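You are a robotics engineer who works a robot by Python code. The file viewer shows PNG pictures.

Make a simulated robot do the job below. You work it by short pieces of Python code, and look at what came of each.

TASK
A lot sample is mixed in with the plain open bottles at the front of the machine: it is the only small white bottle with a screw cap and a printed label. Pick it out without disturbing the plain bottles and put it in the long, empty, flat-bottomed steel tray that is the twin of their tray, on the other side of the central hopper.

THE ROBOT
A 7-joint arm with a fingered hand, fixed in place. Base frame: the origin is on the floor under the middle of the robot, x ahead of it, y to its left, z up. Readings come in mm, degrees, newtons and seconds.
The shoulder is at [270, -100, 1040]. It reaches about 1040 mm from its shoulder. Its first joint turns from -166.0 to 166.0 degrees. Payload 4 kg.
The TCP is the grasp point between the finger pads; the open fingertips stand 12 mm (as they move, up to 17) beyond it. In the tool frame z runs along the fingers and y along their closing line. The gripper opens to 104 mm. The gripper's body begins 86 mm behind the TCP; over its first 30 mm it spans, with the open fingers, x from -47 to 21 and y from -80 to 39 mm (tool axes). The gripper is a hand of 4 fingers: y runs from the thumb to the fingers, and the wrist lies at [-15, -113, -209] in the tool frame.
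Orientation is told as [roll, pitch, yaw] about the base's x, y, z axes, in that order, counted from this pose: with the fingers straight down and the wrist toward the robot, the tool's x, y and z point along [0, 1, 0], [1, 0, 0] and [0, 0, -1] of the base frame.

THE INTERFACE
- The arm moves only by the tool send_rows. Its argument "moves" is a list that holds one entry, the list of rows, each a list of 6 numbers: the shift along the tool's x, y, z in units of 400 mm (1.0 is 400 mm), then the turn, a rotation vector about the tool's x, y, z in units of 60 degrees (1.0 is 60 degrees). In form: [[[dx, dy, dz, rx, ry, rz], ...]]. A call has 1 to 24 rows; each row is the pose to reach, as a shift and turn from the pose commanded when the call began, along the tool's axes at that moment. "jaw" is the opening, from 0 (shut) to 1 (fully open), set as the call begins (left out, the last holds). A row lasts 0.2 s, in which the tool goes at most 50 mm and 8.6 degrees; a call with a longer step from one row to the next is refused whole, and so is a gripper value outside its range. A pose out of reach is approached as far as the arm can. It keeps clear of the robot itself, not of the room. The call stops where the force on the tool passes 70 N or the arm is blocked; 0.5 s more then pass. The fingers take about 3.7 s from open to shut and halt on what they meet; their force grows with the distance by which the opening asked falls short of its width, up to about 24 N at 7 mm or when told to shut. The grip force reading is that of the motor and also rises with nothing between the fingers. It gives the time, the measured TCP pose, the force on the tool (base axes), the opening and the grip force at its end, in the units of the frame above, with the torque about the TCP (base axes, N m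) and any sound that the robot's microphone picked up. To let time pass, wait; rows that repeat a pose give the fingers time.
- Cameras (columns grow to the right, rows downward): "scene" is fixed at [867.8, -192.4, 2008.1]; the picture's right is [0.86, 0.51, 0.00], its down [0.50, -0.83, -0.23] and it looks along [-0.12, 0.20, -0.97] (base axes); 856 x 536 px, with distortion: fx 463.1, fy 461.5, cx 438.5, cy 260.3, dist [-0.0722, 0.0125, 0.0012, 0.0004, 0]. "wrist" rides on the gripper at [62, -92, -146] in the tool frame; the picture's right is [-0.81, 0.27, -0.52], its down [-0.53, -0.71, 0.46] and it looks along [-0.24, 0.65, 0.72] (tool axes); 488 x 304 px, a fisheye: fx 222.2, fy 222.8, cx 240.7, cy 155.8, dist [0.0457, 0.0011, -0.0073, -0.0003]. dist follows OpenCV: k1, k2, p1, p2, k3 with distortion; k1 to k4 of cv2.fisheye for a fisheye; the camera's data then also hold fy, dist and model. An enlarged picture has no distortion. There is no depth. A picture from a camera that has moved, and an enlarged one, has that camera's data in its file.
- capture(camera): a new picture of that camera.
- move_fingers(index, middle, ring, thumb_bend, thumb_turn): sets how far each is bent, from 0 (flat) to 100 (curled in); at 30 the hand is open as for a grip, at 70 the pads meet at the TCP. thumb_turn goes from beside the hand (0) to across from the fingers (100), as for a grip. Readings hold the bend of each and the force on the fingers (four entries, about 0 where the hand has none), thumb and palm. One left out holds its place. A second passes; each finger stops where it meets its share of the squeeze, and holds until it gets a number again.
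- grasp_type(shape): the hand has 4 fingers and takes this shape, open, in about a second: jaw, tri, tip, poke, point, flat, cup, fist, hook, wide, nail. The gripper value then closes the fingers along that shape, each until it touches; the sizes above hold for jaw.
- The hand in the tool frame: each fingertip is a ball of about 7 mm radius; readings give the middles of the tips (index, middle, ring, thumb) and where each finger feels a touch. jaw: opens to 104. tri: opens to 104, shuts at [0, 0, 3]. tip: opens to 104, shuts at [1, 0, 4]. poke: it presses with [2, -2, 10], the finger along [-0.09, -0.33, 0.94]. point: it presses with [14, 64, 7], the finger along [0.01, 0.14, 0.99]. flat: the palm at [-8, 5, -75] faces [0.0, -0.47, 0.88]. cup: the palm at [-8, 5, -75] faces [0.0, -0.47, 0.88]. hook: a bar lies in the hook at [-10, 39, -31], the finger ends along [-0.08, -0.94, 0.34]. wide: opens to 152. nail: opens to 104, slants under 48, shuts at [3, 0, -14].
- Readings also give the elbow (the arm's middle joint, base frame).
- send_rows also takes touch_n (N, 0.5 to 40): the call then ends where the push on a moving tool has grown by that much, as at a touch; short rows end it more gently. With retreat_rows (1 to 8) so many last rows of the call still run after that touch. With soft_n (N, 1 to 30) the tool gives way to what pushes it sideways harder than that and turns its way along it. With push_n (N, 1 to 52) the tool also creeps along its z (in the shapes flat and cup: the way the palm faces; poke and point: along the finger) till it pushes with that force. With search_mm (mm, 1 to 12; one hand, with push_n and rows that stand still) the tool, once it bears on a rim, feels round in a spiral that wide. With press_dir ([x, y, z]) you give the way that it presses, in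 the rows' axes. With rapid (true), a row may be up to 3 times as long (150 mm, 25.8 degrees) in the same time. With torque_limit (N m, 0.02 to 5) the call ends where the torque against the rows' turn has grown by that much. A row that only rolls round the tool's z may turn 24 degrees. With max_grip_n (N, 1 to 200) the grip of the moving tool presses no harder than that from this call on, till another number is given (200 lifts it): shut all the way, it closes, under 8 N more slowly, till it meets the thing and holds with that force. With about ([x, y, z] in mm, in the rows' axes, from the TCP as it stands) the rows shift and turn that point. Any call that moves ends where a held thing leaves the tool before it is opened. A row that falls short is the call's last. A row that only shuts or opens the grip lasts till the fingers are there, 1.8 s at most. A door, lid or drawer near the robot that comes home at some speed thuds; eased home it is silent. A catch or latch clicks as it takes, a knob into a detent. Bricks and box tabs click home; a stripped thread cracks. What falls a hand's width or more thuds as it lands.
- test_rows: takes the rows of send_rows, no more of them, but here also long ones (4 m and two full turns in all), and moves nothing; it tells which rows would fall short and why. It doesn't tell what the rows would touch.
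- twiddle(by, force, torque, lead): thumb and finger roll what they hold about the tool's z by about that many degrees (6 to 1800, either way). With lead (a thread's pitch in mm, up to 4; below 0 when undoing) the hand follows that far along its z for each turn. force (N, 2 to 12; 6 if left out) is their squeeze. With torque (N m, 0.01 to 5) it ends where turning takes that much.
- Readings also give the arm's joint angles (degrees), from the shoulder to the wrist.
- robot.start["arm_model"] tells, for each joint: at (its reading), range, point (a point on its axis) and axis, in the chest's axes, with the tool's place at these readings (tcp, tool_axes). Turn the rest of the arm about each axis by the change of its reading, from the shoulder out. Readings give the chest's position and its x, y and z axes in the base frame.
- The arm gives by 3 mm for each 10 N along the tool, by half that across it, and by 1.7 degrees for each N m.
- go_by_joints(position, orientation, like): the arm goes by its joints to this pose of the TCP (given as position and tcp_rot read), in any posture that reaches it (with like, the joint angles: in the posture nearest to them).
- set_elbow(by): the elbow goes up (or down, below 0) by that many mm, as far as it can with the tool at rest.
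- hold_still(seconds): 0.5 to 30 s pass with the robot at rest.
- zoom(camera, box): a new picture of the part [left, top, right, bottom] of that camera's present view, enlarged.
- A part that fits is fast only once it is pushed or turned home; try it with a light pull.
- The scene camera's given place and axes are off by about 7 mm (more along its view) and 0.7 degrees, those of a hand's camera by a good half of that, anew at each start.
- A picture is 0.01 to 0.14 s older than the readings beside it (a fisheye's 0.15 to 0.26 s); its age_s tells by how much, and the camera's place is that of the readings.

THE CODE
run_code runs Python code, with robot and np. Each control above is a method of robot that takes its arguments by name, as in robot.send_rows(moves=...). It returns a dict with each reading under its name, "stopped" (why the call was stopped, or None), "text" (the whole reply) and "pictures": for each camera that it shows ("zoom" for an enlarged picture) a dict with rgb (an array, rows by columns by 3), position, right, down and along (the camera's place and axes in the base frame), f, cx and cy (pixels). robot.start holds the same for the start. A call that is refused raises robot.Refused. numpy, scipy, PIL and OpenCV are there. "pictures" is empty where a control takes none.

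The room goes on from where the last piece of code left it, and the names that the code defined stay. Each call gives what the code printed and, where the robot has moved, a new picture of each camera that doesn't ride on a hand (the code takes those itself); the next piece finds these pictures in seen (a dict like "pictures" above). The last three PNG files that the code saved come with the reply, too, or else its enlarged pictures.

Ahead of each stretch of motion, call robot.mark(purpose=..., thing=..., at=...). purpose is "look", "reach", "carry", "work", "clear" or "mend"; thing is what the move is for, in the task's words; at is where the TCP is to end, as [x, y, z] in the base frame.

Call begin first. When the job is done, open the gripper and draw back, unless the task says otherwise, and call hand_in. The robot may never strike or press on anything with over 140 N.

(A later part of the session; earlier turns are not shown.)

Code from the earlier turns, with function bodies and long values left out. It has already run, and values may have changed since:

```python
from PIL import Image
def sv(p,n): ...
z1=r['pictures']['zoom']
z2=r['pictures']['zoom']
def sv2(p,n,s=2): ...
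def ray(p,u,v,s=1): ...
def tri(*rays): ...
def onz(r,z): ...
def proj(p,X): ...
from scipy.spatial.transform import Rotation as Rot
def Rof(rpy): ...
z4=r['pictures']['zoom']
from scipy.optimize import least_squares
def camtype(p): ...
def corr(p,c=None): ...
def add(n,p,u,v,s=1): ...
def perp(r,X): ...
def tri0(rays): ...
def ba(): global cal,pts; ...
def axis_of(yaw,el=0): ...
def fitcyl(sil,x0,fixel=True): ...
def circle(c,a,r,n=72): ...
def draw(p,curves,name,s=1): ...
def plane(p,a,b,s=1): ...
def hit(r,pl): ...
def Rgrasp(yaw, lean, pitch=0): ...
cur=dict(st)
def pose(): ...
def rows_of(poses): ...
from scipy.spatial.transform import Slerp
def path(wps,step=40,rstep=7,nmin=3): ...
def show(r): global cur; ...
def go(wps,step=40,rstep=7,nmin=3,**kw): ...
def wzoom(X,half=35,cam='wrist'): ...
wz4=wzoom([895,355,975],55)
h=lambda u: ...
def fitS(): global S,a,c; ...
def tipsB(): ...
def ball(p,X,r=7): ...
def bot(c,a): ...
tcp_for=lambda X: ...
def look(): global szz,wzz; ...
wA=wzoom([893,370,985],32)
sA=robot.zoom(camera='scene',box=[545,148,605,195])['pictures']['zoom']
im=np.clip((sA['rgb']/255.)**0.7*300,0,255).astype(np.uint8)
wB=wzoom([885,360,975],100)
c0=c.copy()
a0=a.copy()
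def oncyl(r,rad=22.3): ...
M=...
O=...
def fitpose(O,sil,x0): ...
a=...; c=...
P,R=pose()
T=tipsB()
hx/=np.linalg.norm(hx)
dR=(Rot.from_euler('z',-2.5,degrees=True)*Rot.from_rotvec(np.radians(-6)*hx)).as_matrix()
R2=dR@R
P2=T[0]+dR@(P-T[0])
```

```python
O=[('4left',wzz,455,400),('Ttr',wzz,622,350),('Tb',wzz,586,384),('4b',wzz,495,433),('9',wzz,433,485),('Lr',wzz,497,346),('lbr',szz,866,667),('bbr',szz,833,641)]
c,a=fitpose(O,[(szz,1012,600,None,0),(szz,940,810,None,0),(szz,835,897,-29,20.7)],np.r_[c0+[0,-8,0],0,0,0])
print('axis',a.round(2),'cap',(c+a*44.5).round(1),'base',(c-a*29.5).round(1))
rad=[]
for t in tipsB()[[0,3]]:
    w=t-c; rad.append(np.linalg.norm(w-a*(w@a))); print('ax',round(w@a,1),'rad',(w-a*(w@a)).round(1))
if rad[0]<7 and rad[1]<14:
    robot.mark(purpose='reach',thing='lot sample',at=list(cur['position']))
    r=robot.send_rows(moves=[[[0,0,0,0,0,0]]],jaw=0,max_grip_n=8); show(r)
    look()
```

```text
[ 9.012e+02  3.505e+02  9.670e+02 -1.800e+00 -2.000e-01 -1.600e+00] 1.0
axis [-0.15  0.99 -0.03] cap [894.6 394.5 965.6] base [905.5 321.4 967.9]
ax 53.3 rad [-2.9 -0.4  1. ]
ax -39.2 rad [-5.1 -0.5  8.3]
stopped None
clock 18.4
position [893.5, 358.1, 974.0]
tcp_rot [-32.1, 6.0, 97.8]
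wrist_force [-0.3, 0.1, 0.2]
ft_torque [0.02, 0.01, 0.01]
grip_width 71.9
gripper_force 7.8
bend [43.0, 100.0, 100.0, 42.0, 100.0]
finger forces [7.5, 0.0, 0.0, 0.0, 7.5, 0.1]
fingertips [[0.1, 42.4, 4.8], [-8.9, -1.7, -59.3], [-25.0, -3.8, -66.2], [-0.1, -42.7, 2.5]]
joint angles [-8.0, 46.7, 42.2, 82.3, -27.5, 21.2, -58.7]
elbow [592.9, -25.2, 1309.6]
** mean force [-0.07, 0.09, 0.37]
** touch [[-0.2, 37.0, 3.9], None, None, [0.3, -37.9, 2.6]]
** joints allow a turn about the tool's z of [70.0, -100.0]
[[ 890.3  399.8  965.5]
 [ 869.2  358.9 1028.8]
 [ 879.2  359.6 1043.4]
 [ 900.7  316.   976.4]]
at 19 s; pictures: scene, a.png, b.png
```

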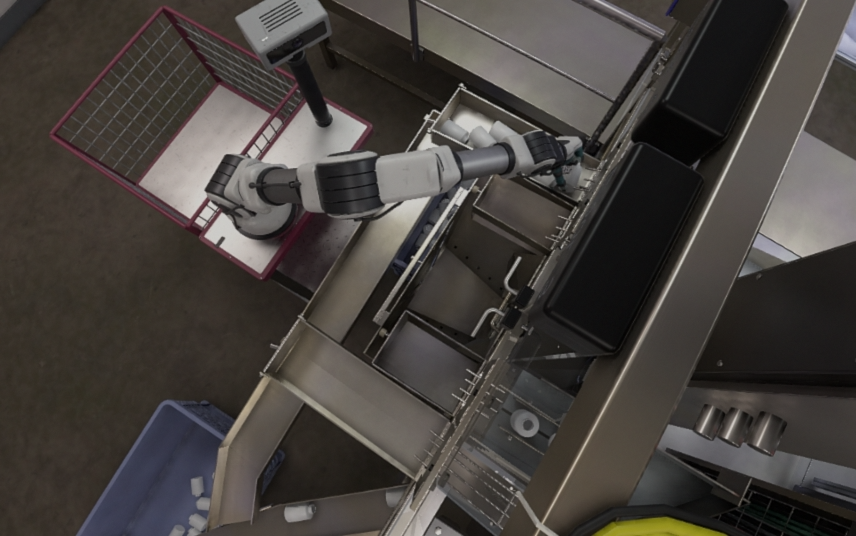

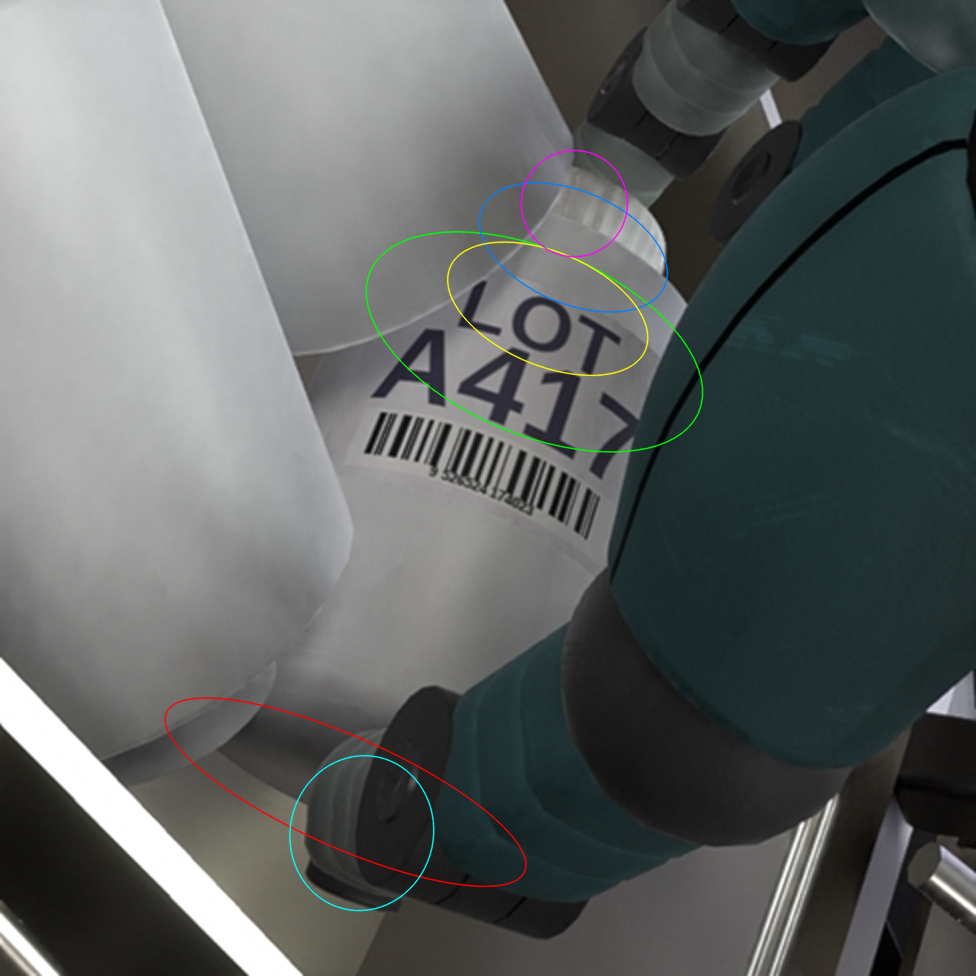

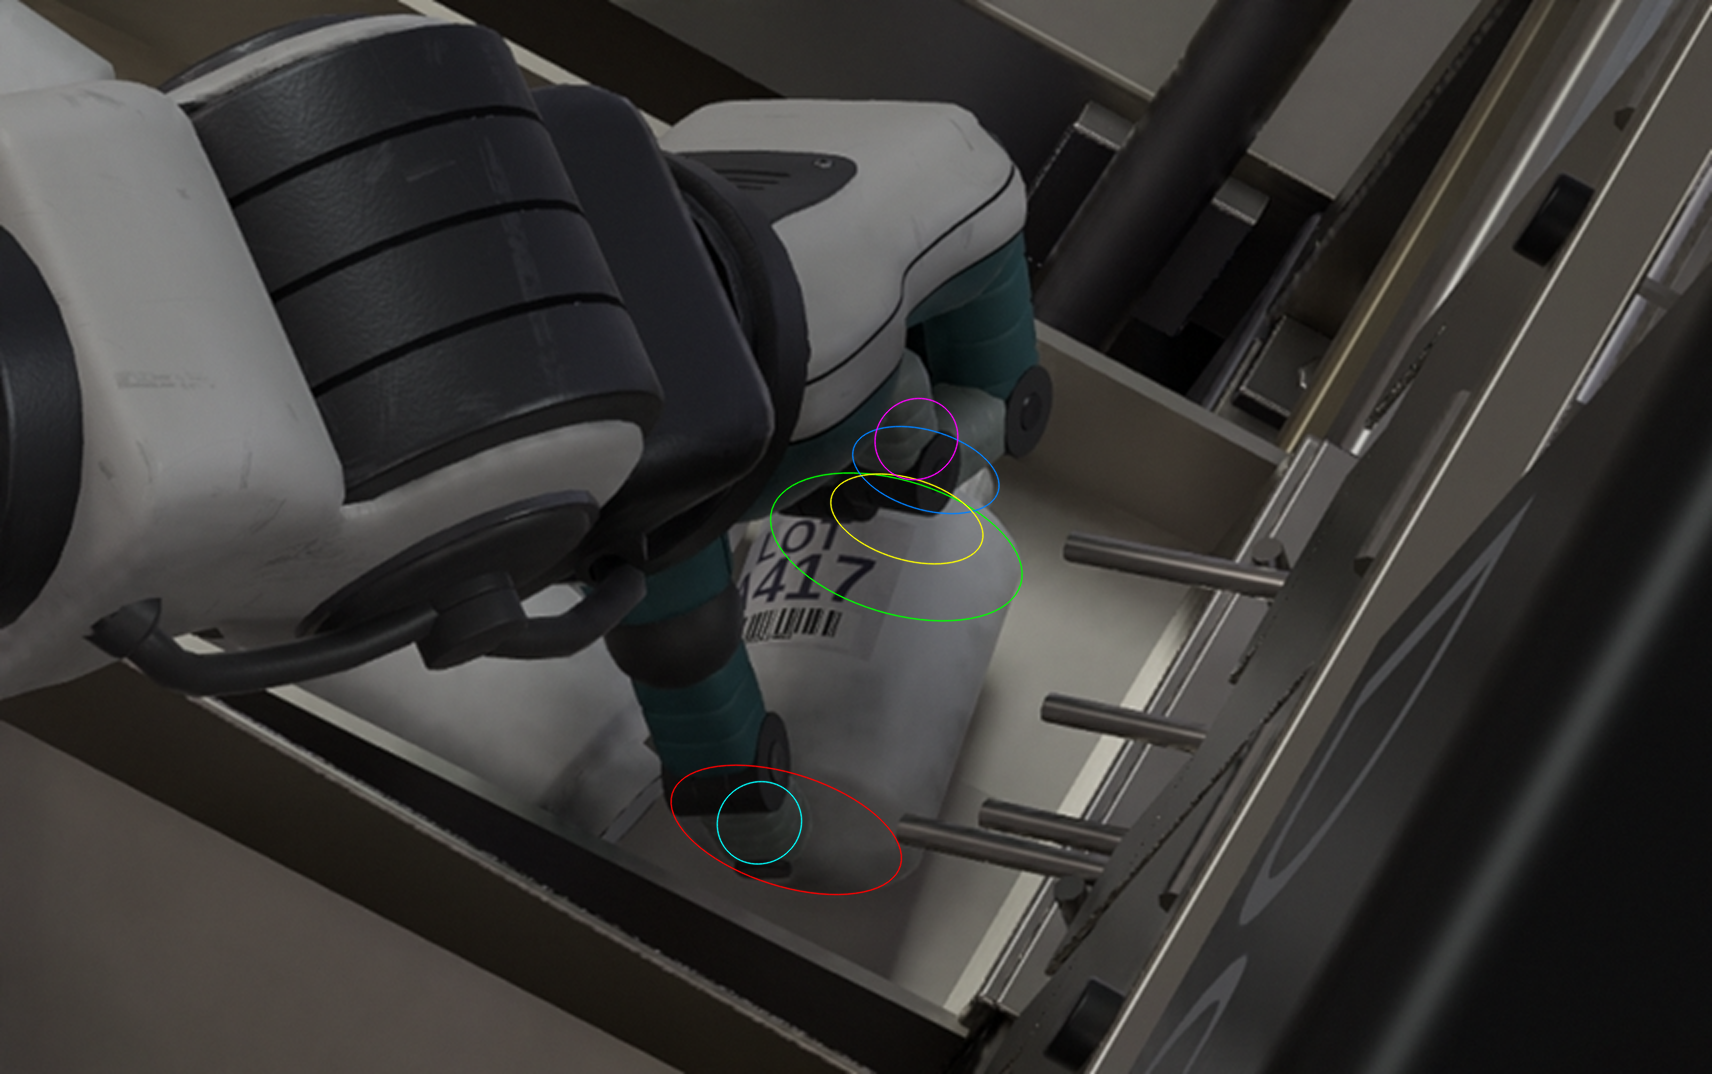

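```python
P,R=pose(); Rh=R.copy(); c_t=R.T@(c+a*1-P); a_t=R.T@axis_of(99.3,-0.7); print(c_t,a_t)
robot.mark(purpose='carry',thing='lot sample',at=(P+[-55,-18,90]).round(0).tolist())
r=go([(P+[1,0,24],R),(P+[-9,-2,45],R),(P+[-28,-6,66],R),(P+[-55,-18,90],R)],step=11)
T=tipsB()
wzz=wzoom(pose()[0],90); sv2(wzz,'a.png')
z5=robot.zoom(camera='scene',box=[420,70,620,220])['pictures']['zoom']; sv(z5,'b.png')
for n,p,u,v in [('t2 nl',z2,287,75),('t2 nr',z2,200,207),('t2 fl',z2,657,327),('t2 fr',z2,567,472)]:
    print(n,onz(ray(corr(p),u,v),985.5))
```

```text
[-1.40163815 -6.75356345 10.07910812] [-0.02689315  0.99538393 -0.09212816]
stopped None
clock 21.8
position [837.8, 341.1, 1064.1]
tcp_rot [-32.1, 6.0, 97.8]
wrist_force [1.0, -0.8, 0.3]
ft_torque [0.02, 0.0, -0.01]
grip_width 71.9
gripper_force 7.5
bend [43.0, 100.0, 100.0, 42.0, 100.0]
finger forces [7.4, 0.0, 0.0, 0.0, 7.6, 0.1]
fingertips [[0.1, 42.4, 4.8], [-8.9, -1.7, -59.3], [-25.0, -3.8, -66.2], [-0.1, -42.7, 2.5]]
joint angles [-3.3, 35.3, 47.7, 89.1, -23.1, 25.4, -57.2]
elbow [534.3, -56.9, 1369.4]
** touch [[-0.2, 37.2, 4.0], None, None, [-0.3, -37.7, 3.3]]
** joints allow a turn about the tool's z of [50.0, -140.0]
t2 nl [ 554.2 -275.6  985.5]
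t2 nr [ 556.9 -409.2  985.5]
t2 fl [ 948.2 -283.3  985.5]
t2 fr [ 944.5 -420.4  985.5]
at 22 s; pictures: scene, a.png, b.png
```

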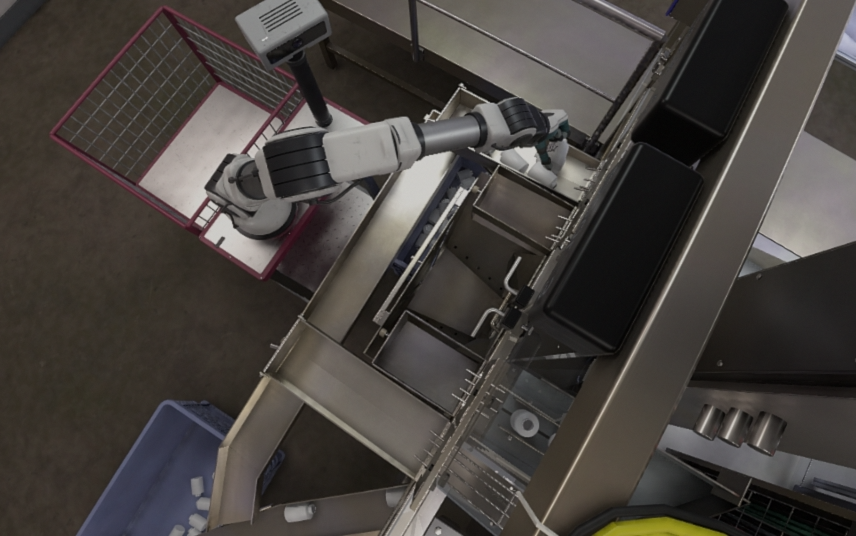

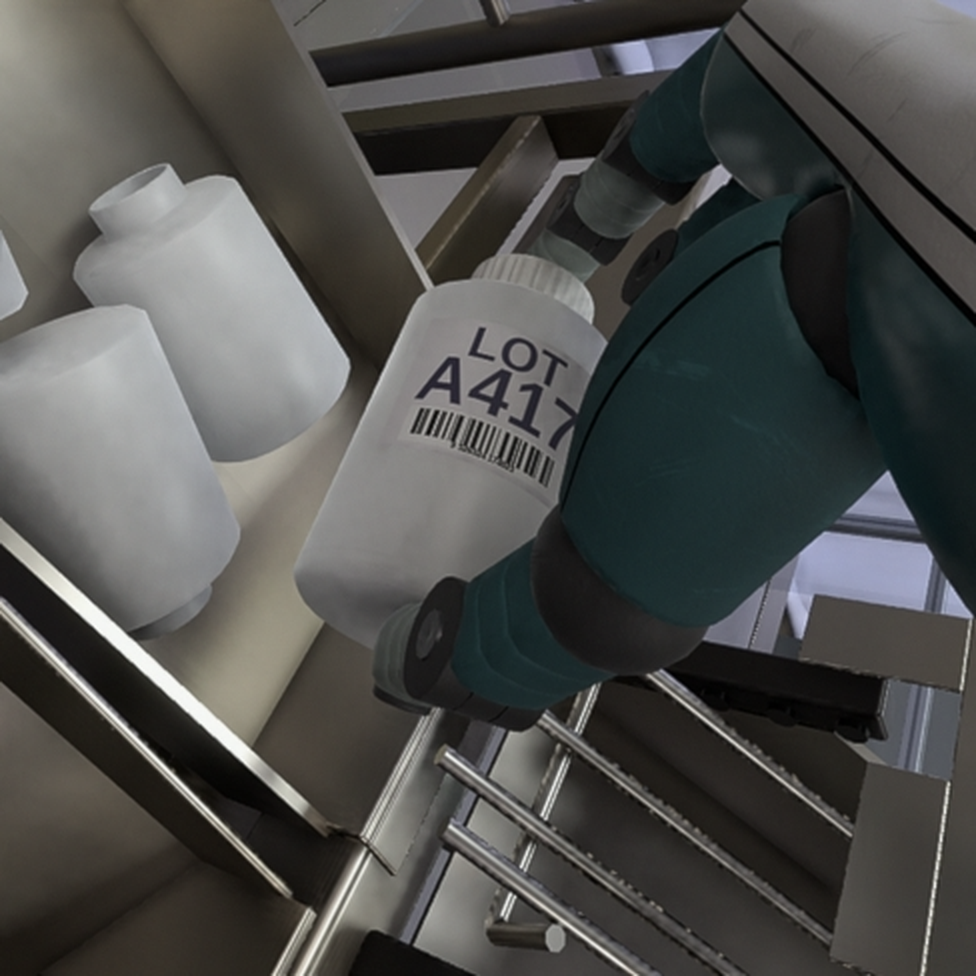

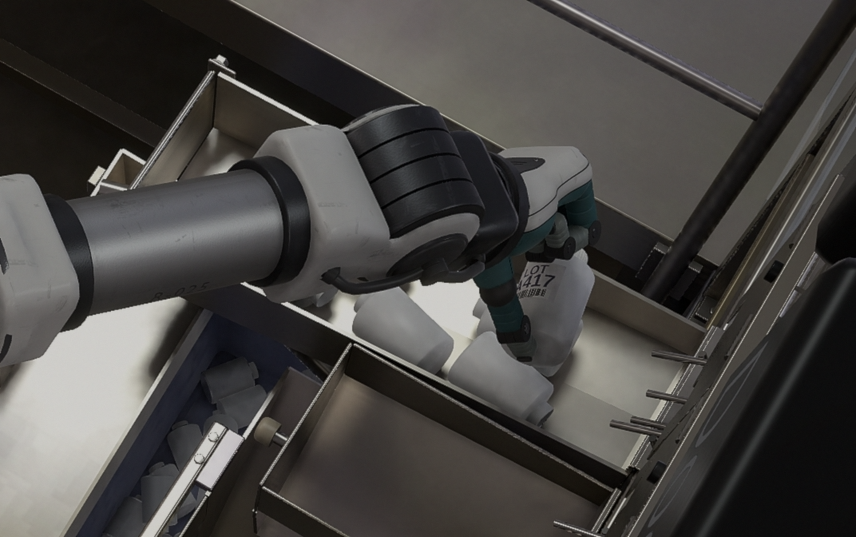

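```python
Rp=Rof([0,2,0])
wps=[([785,10,1085],Rgrasp(50,15)),([755,-346,1040],Rp)]
rows=rows_of(path(wps,step=34,rstep=6))
t=robot.test_rows(moves=[rows]); print(t['text'])
if t['text'].startswith('every row'):
    robot.mark(purpose='carry',thing='lot sample',at=[755,-346,1040])
    r=robot.send_rows(moves=[rows]); show(r)
    w2=robot.capture(camera='wrist')['pictures']['wrist']; sv2(w2,'a.png')
    wz10=robot.zoom(camera='wrist',box=[130,90,340,300])['pictures']['zoom']; sv2(wz10,'b.png')
    z6=robot.zoom(camera='scene',box=[240,290,480,500])['pictures']['zoom']; sv2(z6,'c.png')
```

```text
every row is in reach
fingertips at the last pose, as now bent (base frame): [[796.0, -346.0, 1036.0], [754.0, -355.0, 1100.0], [753.0, -370.0, 1107.0], [711.0, -345.0, 1040.0]]
stopped None
clock 30.1
position [755.0, -344.9, 1039.9]
tcp_rot [0.0, 2.2, -0.1]
wrist_force [0.3, 0.3, -1.1]
ft_torque [-0.01, 0.02, 0.0]
grip_width 72.0
gripper_force 7.7
bend [43.0, 100.0, 100.0, 42.0, 100.0]
finger forces [7.4, 0.0, 0.0, 0.0, 7.6, 0.1]
fingertips [[0.1, 42.4, 4.8], [-8.9, -1.7, -59.3], [-25.0, -3.8, -66.2], [-0.1, -42.7, 2.5]]
joint angles [72.8, 16.5, 45.2, 113.8, 14.2, 24.7, -43.2]
elbow [341.9, -234.4, 1440.1]
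** touch [[0.0, 36.9, 4.2], None, None, [0.5, -38.0, 3.0]]
** joints allow a turn about the tool's z of [20.0, -170.0]
at 31 s; pictures: scene, a.png, b.png, c.png
```

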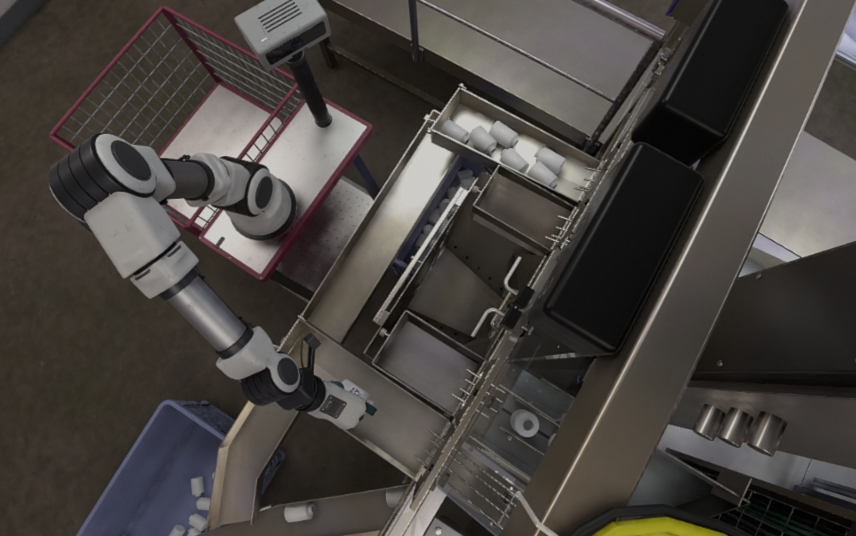

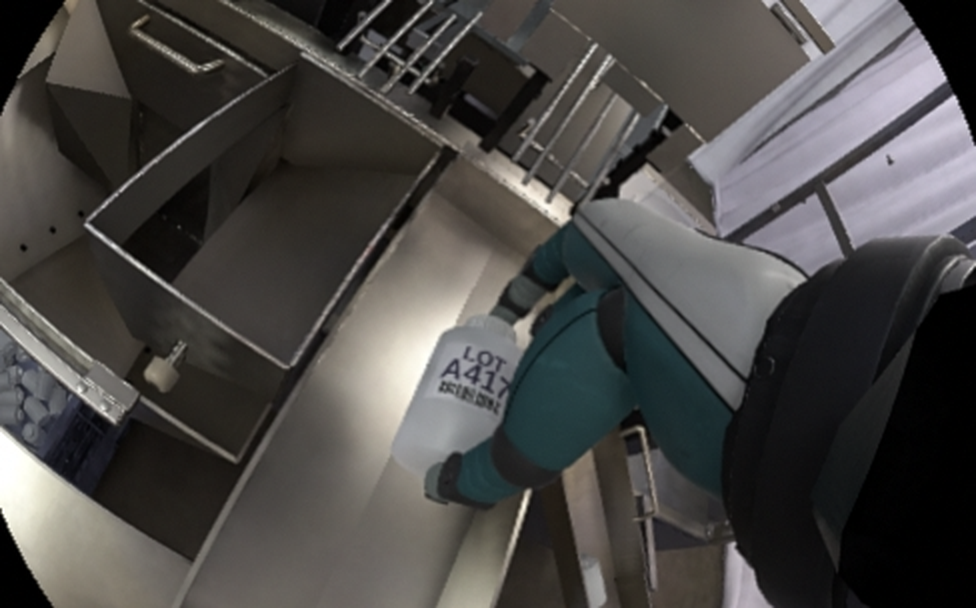

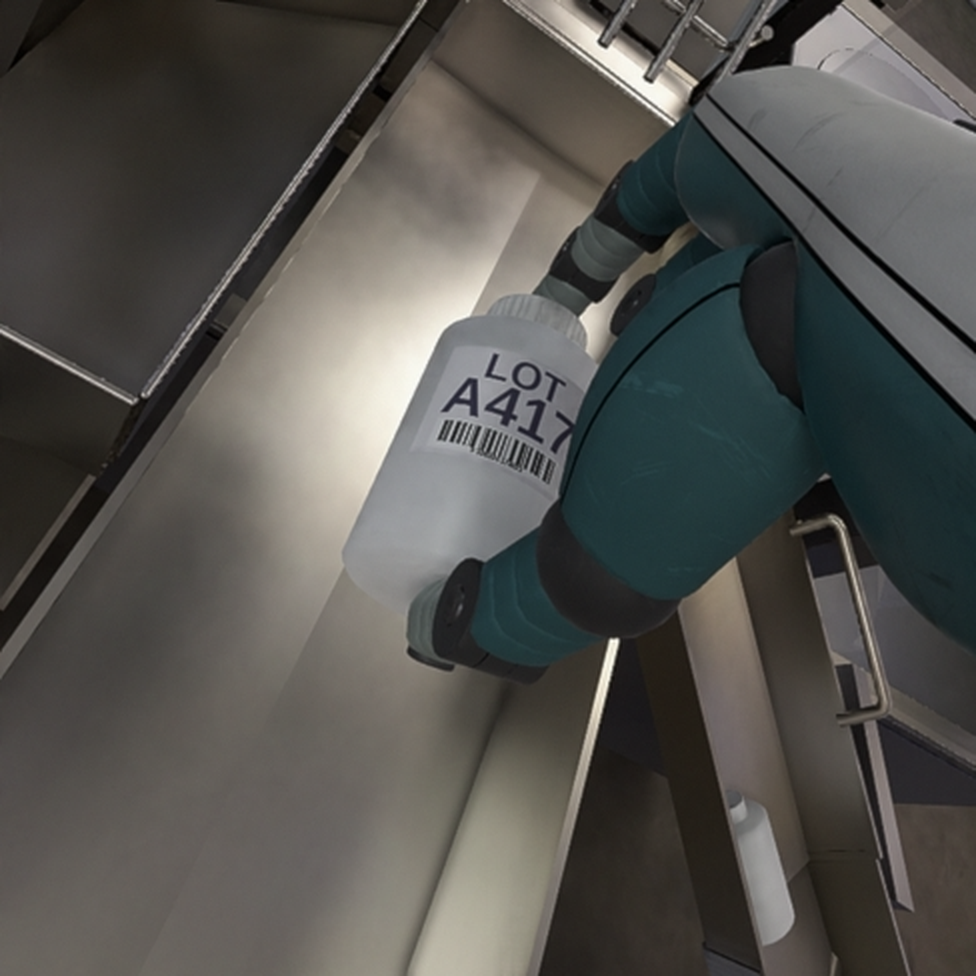

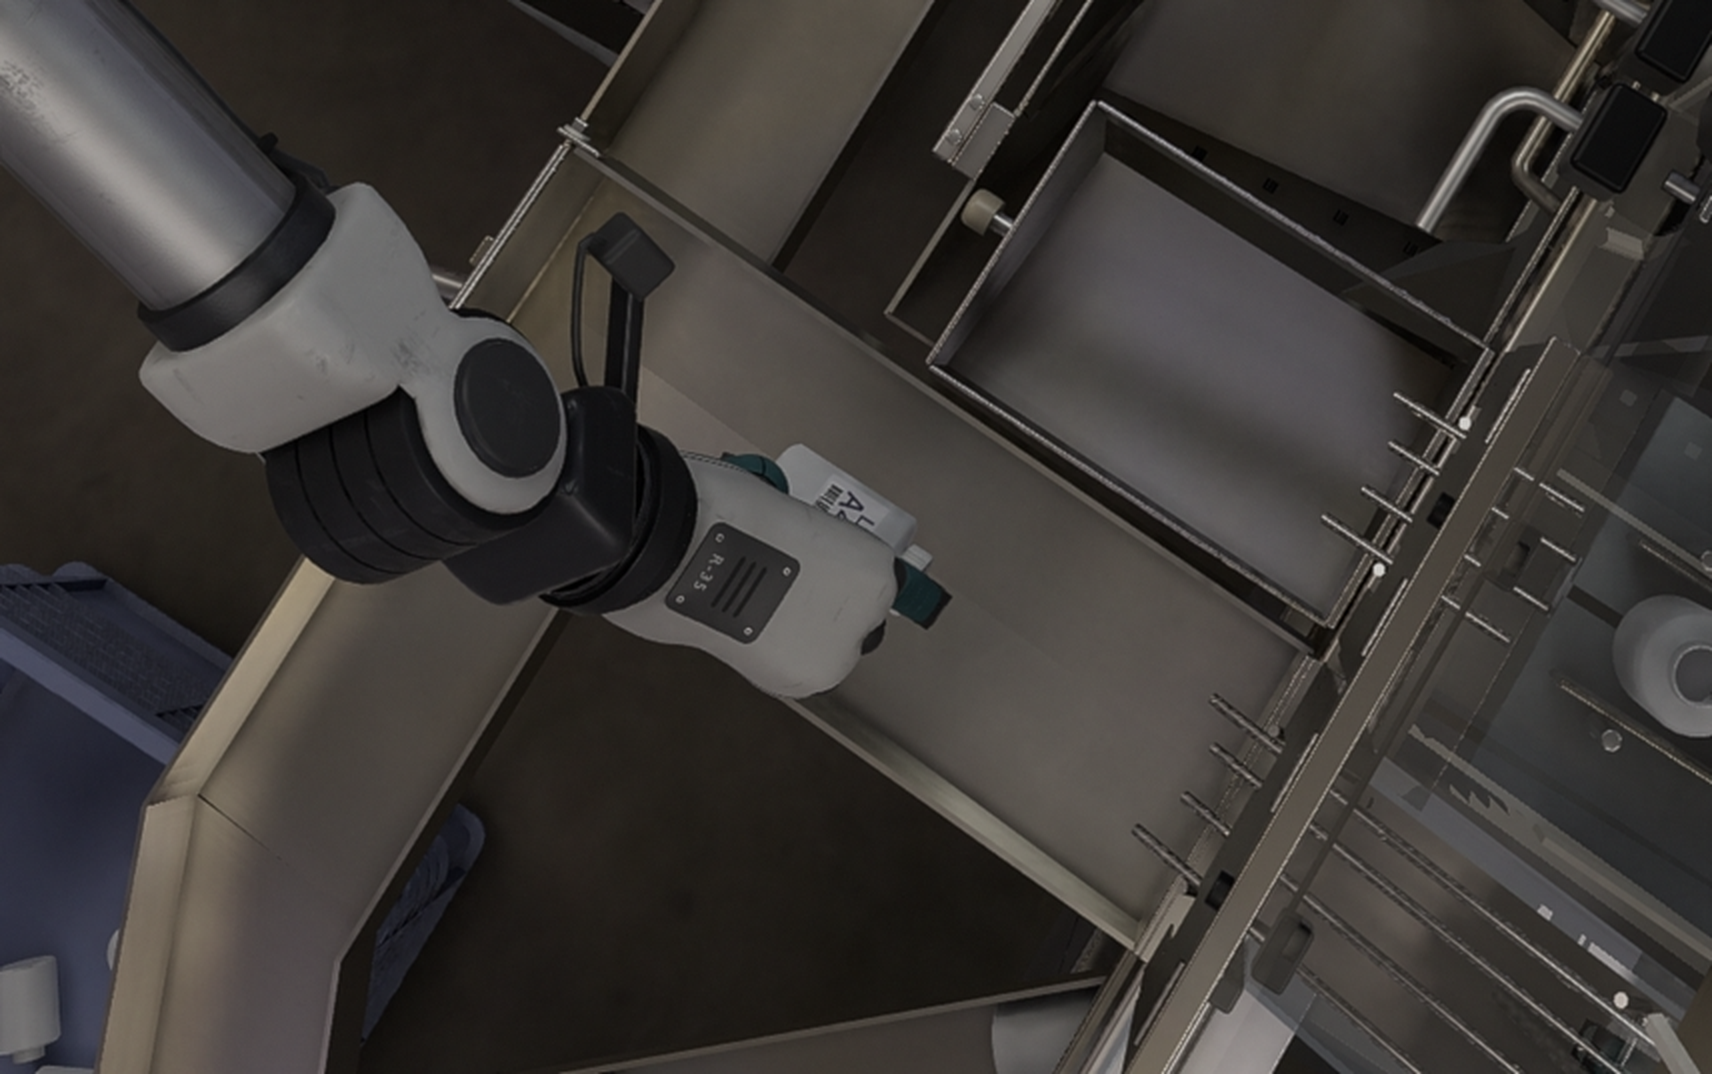

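```python
q1=onz(ray(corr(wz10),607,640,2),985);q2=onz(ray(corr(wz10),535,975,2),985);print('right rim',q1,q2)
print('left rim',onz(ray(corr(wz10),0,682,2),985),onz(ray(corr(wz10),430,60,2),985))
n=np.cross(q1-q2,[0,0,1]);pl=(q1,n/np.linalg.norm(n))
print('floor right',hit(ray(corr(wz10),497,705,2),pl),hit(ray(corr(wz10),410,975,2),pl))
pl=(np.array([949.,0,0]),np.array([1.,0,0]));print('far',hit(ray(corr(wz10),434,62,2),pl),hit(ray(corr(wz10),598,187,2),pl))
pl=(np.array([555.,0,0]),np.array([1.,0,0]));print('near',hit(ray(corr(z6),600,182,2),pl),hit(ray(corr(z6),512,315,2),pl))
pl=plane(z6,(650,375),(1060,665),2);print('crease',hit(ray(corr(wz10),540,178,2),pl),hit(ray(corr(wz10),480,295,2),pl),hit(ray(corr(wz10),335,590,2),pl),hit(ray(corr(wz10),260,735,2),pl))
O=[('4left',wz10,481,407),('Ttr',wz10,566,383),('Tb',wz10,548,402),('4b',wz10,502,427),('Lr',wz10,505,379)]
P,R=pose(); print('pred',P+R@c_t,R@a_t)
fitcyl([(wz10,438,345,2),(wz10,390,448,2),(wz10,346,545,2),(z6,806,447,2),(z6,912,519,2)],np.r_[P+R@c_t,0,22.3,3],False)
```

```text
right rim [ 746. -417.  985.] [ 668.1 -418.6  985. ]
left rim [ 678.6 -282.   985. ] [ 905.6 -286.7  985. ]
floor right [ 730.9 -417.3  928.8] [ 658.7 -418.8  922.4]
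far [ 949.  -289.2  947.5] [ 949.  -382.6  943.9]
near [ 555.  -285.5  926. ] [ 555.  -358.   922.1]
crease [ 904.4 -347.8  969.4] [ 847.1 -347.7  958.2] [ 732.8 -345.1  953.1] [ 693.9 -345.4  942.7]
pred [ 747.86206416 -346.28918222 1030.08757553] [ 0.99813839 -0.02863528  0.05384965]
[ 7.4830e+02 -3.2030e+02  1.0449e+03 -7.0000e-01  2.0000e-01 -4.0000e-01] [ 0.1 -0.1  0.   0.  -0.  -0.  -0. ]
at 31 s; pictures: none, as the robot has not moved
```

```python
P,R=pose(); Rp=Rof([0,1.6,0.8])
dz=[5,20,40,55,62,66]+list(np.arange(68,85,1.3))
sl=Slerp([0,1],Rot.from_matrix([R,Rp]))
poses=[(P+[0,-4*min(1,d/60),-d],sl(min(1,d/60)).as_matrix()) for d in dz]
robot.mark(purpose='carry',thing='lot sample',at=[755,-349,964])
r=robot.send_rows(moves=[rows_of(poses)],touch_n=2); show(r)
wz11=robot.zoom(camera='wrist',box=[130,90,340,300])['pictures']['zoom']; sv2(wz11,'a.png')
z7=robot.zoom(camera='scene',box=[310,355,420,430])['pictures']['zoom']; sv(z7,'b.png')
```

```text
stopped stopped in row 17: the force on the tool changed by as much as was asked; the commanded pose now lies on the row's line, as far along as the tool got
clock 36.2
position [755.8, -349.6, 962.3]
tcp_rot [-0.1, 1.4, 0.8]
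wrist_force [-0.6, -0.3, 0.1]
ft_torque [-0.01, -0.02, 0.0]
grip_width 71.6
gripper_force 7.6
bend [43.0, 100.0, 100.0, 42.0, 100.0]
finger forces [7.5, 0.1, 0.0, 0.0, 7.5, 0.1]
fingertips [[0.1, 42.4, 4.8], [-8.9, -1.7, -59.3], [-25.0, -3.8, -66.2], [-0.1, -42.7, 2.5]]
joint angles [71.1, 24.6, 43.9, 118.5, 12.1, 13.4, -46.5]
elbow [364.8, -282.7, 1410.9]
** touch [[-0.1, 37.7, 4.6], None, None, [0.4, -38.0, 3.0]]
** joints allow a turn about the tool's z of [20.0, -190.0]
** stopped in row 17 the force on the tool changed by as much as was asked; the commanded pose now lies on the row's line, as far along as the tool got
at 37 s; pictures: scene, a.png, b.png
```

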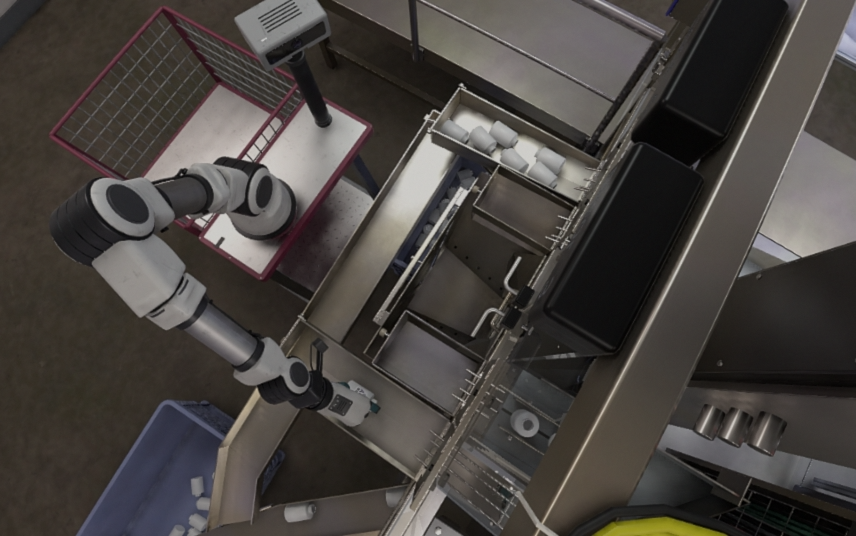

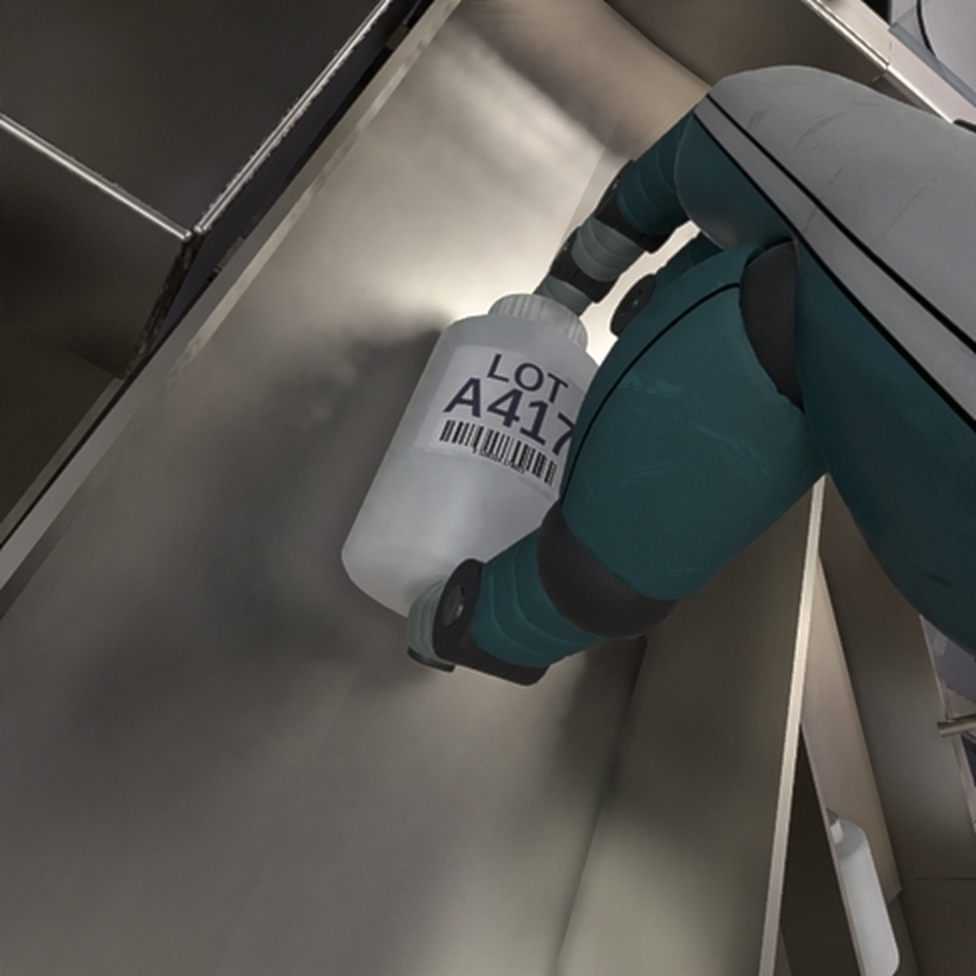

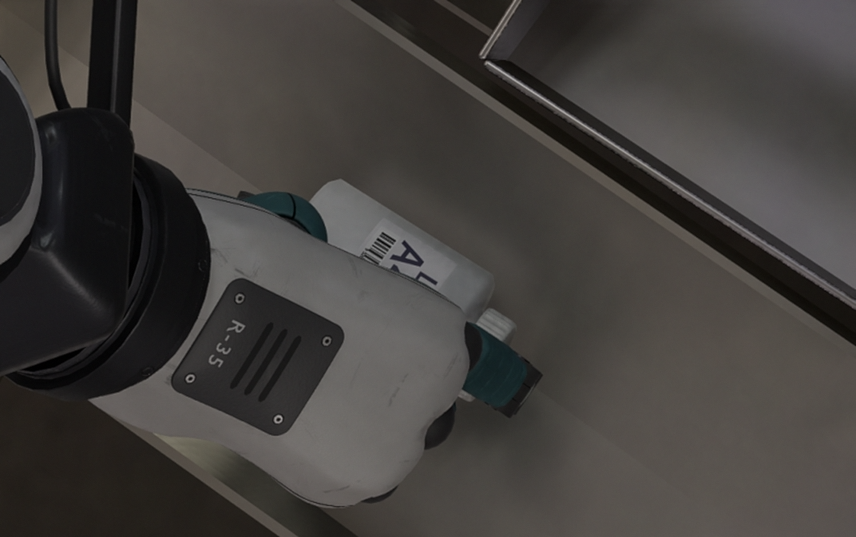

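```python
P,R=pose()
robot.mark(purpose='clear',thing='lot sample',at=(P+[-90,15,165]).round(0).tolist())
r=robot.send_rows(moves=[[[0,0,0,0,0,0]]],jaw=1.0); show(r)
if r['grip_width']>88:
    r=go([(P+[0,0,50],R),(P+[-90,15,165],R)],step=26)
z8=robot.zoom(camera='scene',box=[240,290,480,500])['pictures']['zoom']; sv(z8,'a.png')
z9=robot.zoom(camera='scene',box=[420,70,620,220])['pictures']['zoom']
Image.fromarray(np.vstack([z1['rgb'],z9['rgb']])).save('b.png')
w3=robot.capture(camera='wrist')['pictures']['wrist']; sv2(w3,'c.png')
```

```text
stopped None
clock 38.4
position [755.8, -349.5, 962.1]
tcp_rot [-0.1, 1.4, 0.8]
wrist_force [-0.6, 0.0, 0.5]
ft_torque [-0.02, 0.02, -0.02]
grip_width 96.8
gripper_force 0.0
bend [31.0, 93.0, 95.0, 30.0, 97.0]
finger forces [0.0, 0.0, 0.1, 0.0, 0.0, 0.0]
fingertips [[0.1, 59.0, 2.5], [-9.4, -3.0, -47.9], [-24.4, -6.1, -56.2], [0.3, -59.1, 2.2]]
joint angles [71.1, 24.6, 43.8, 118.5, 12.1, 13.4, -46.5]
elbow [364.8, -282.7, 1410.9]
** mean force [0.04, 0.05, 0.15]
** joints allow a turn about the tool's z of [20.0, -190.0]
stopped None
clock 40.9
position [664.6, -335.7, 1127.9]
tcp_rot [-0.1, 1.4, 0.8]
wrist_force [-0.9, -0.1, 0.8]
ft_torque [-0.01, 0.03, 0.0]
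grip_width 96.8
gripper_force 0.1
bend [31.0, 93.0, 95.0, 30.0, 97.0]
finger forces [0.1, 0.0, 0.1, 0.0, 0.0, 0.0]
fingertips [[0.1, 59.0, 2.5], [-9.4, -3.0, -47.9], [-24.4, -6.1, -56.2], [0.3, -59.1, 2.2]]
joint angles [93.7, -4.0, 50.1, 117.5, 39.7, 44.6, -67.8]
elbow [303.0, -96.3, 1464.9]
** joints allow a turn about the tool's z of [200.0, -170.0]
at 42 s; pictures: scene, a.png, b.png, c.png
```

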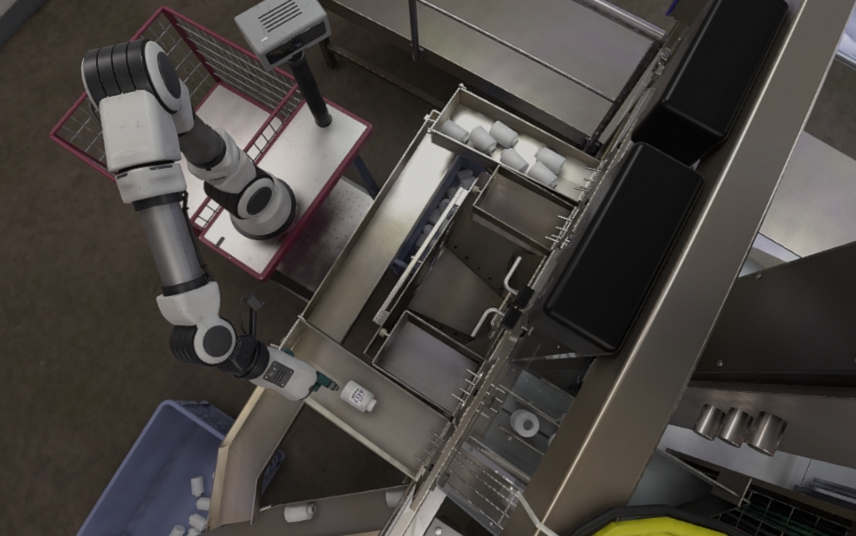

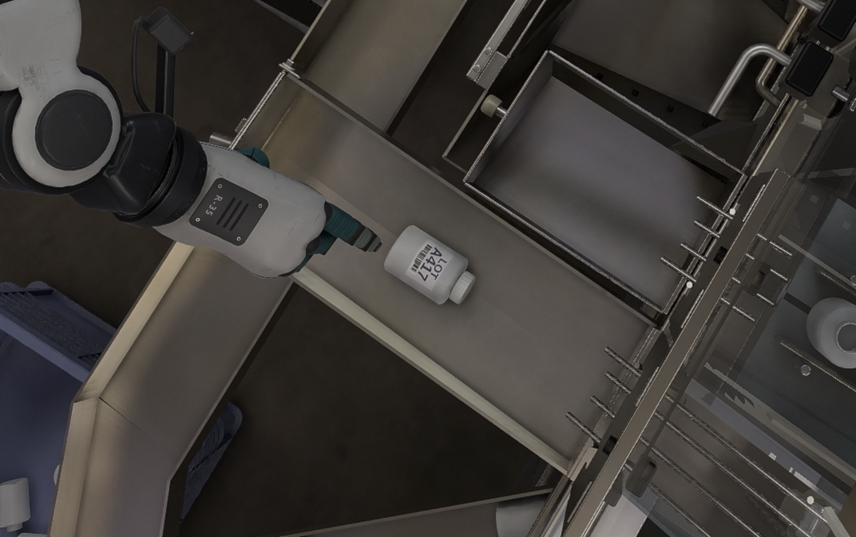

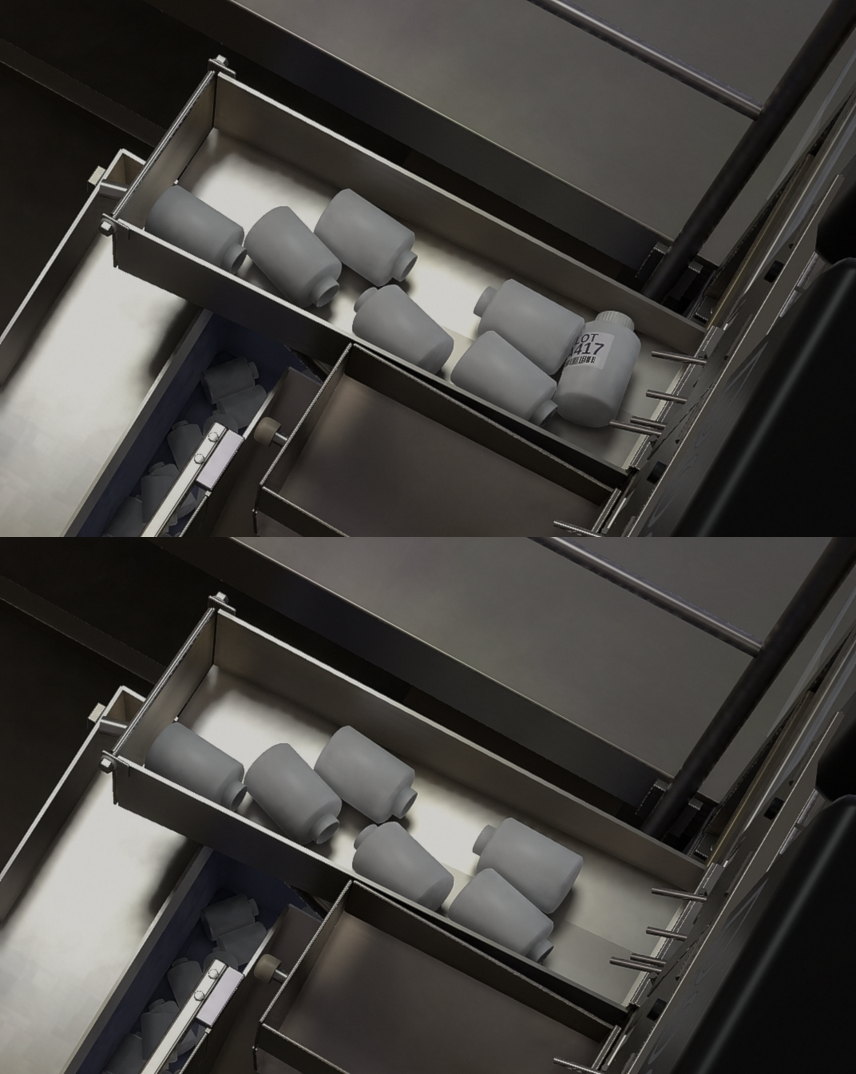

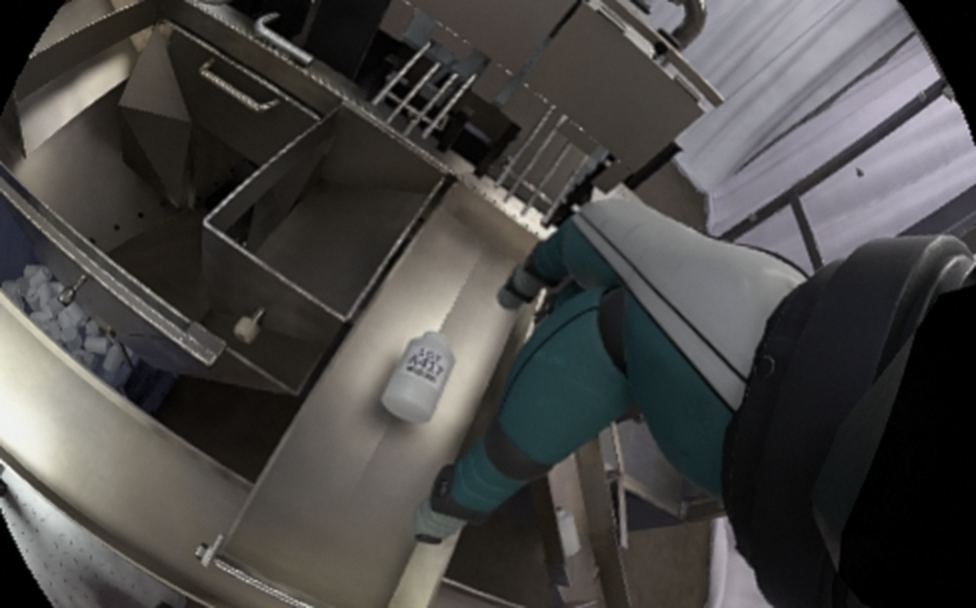

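Request:
hand_in()

```text
Handed in.
```

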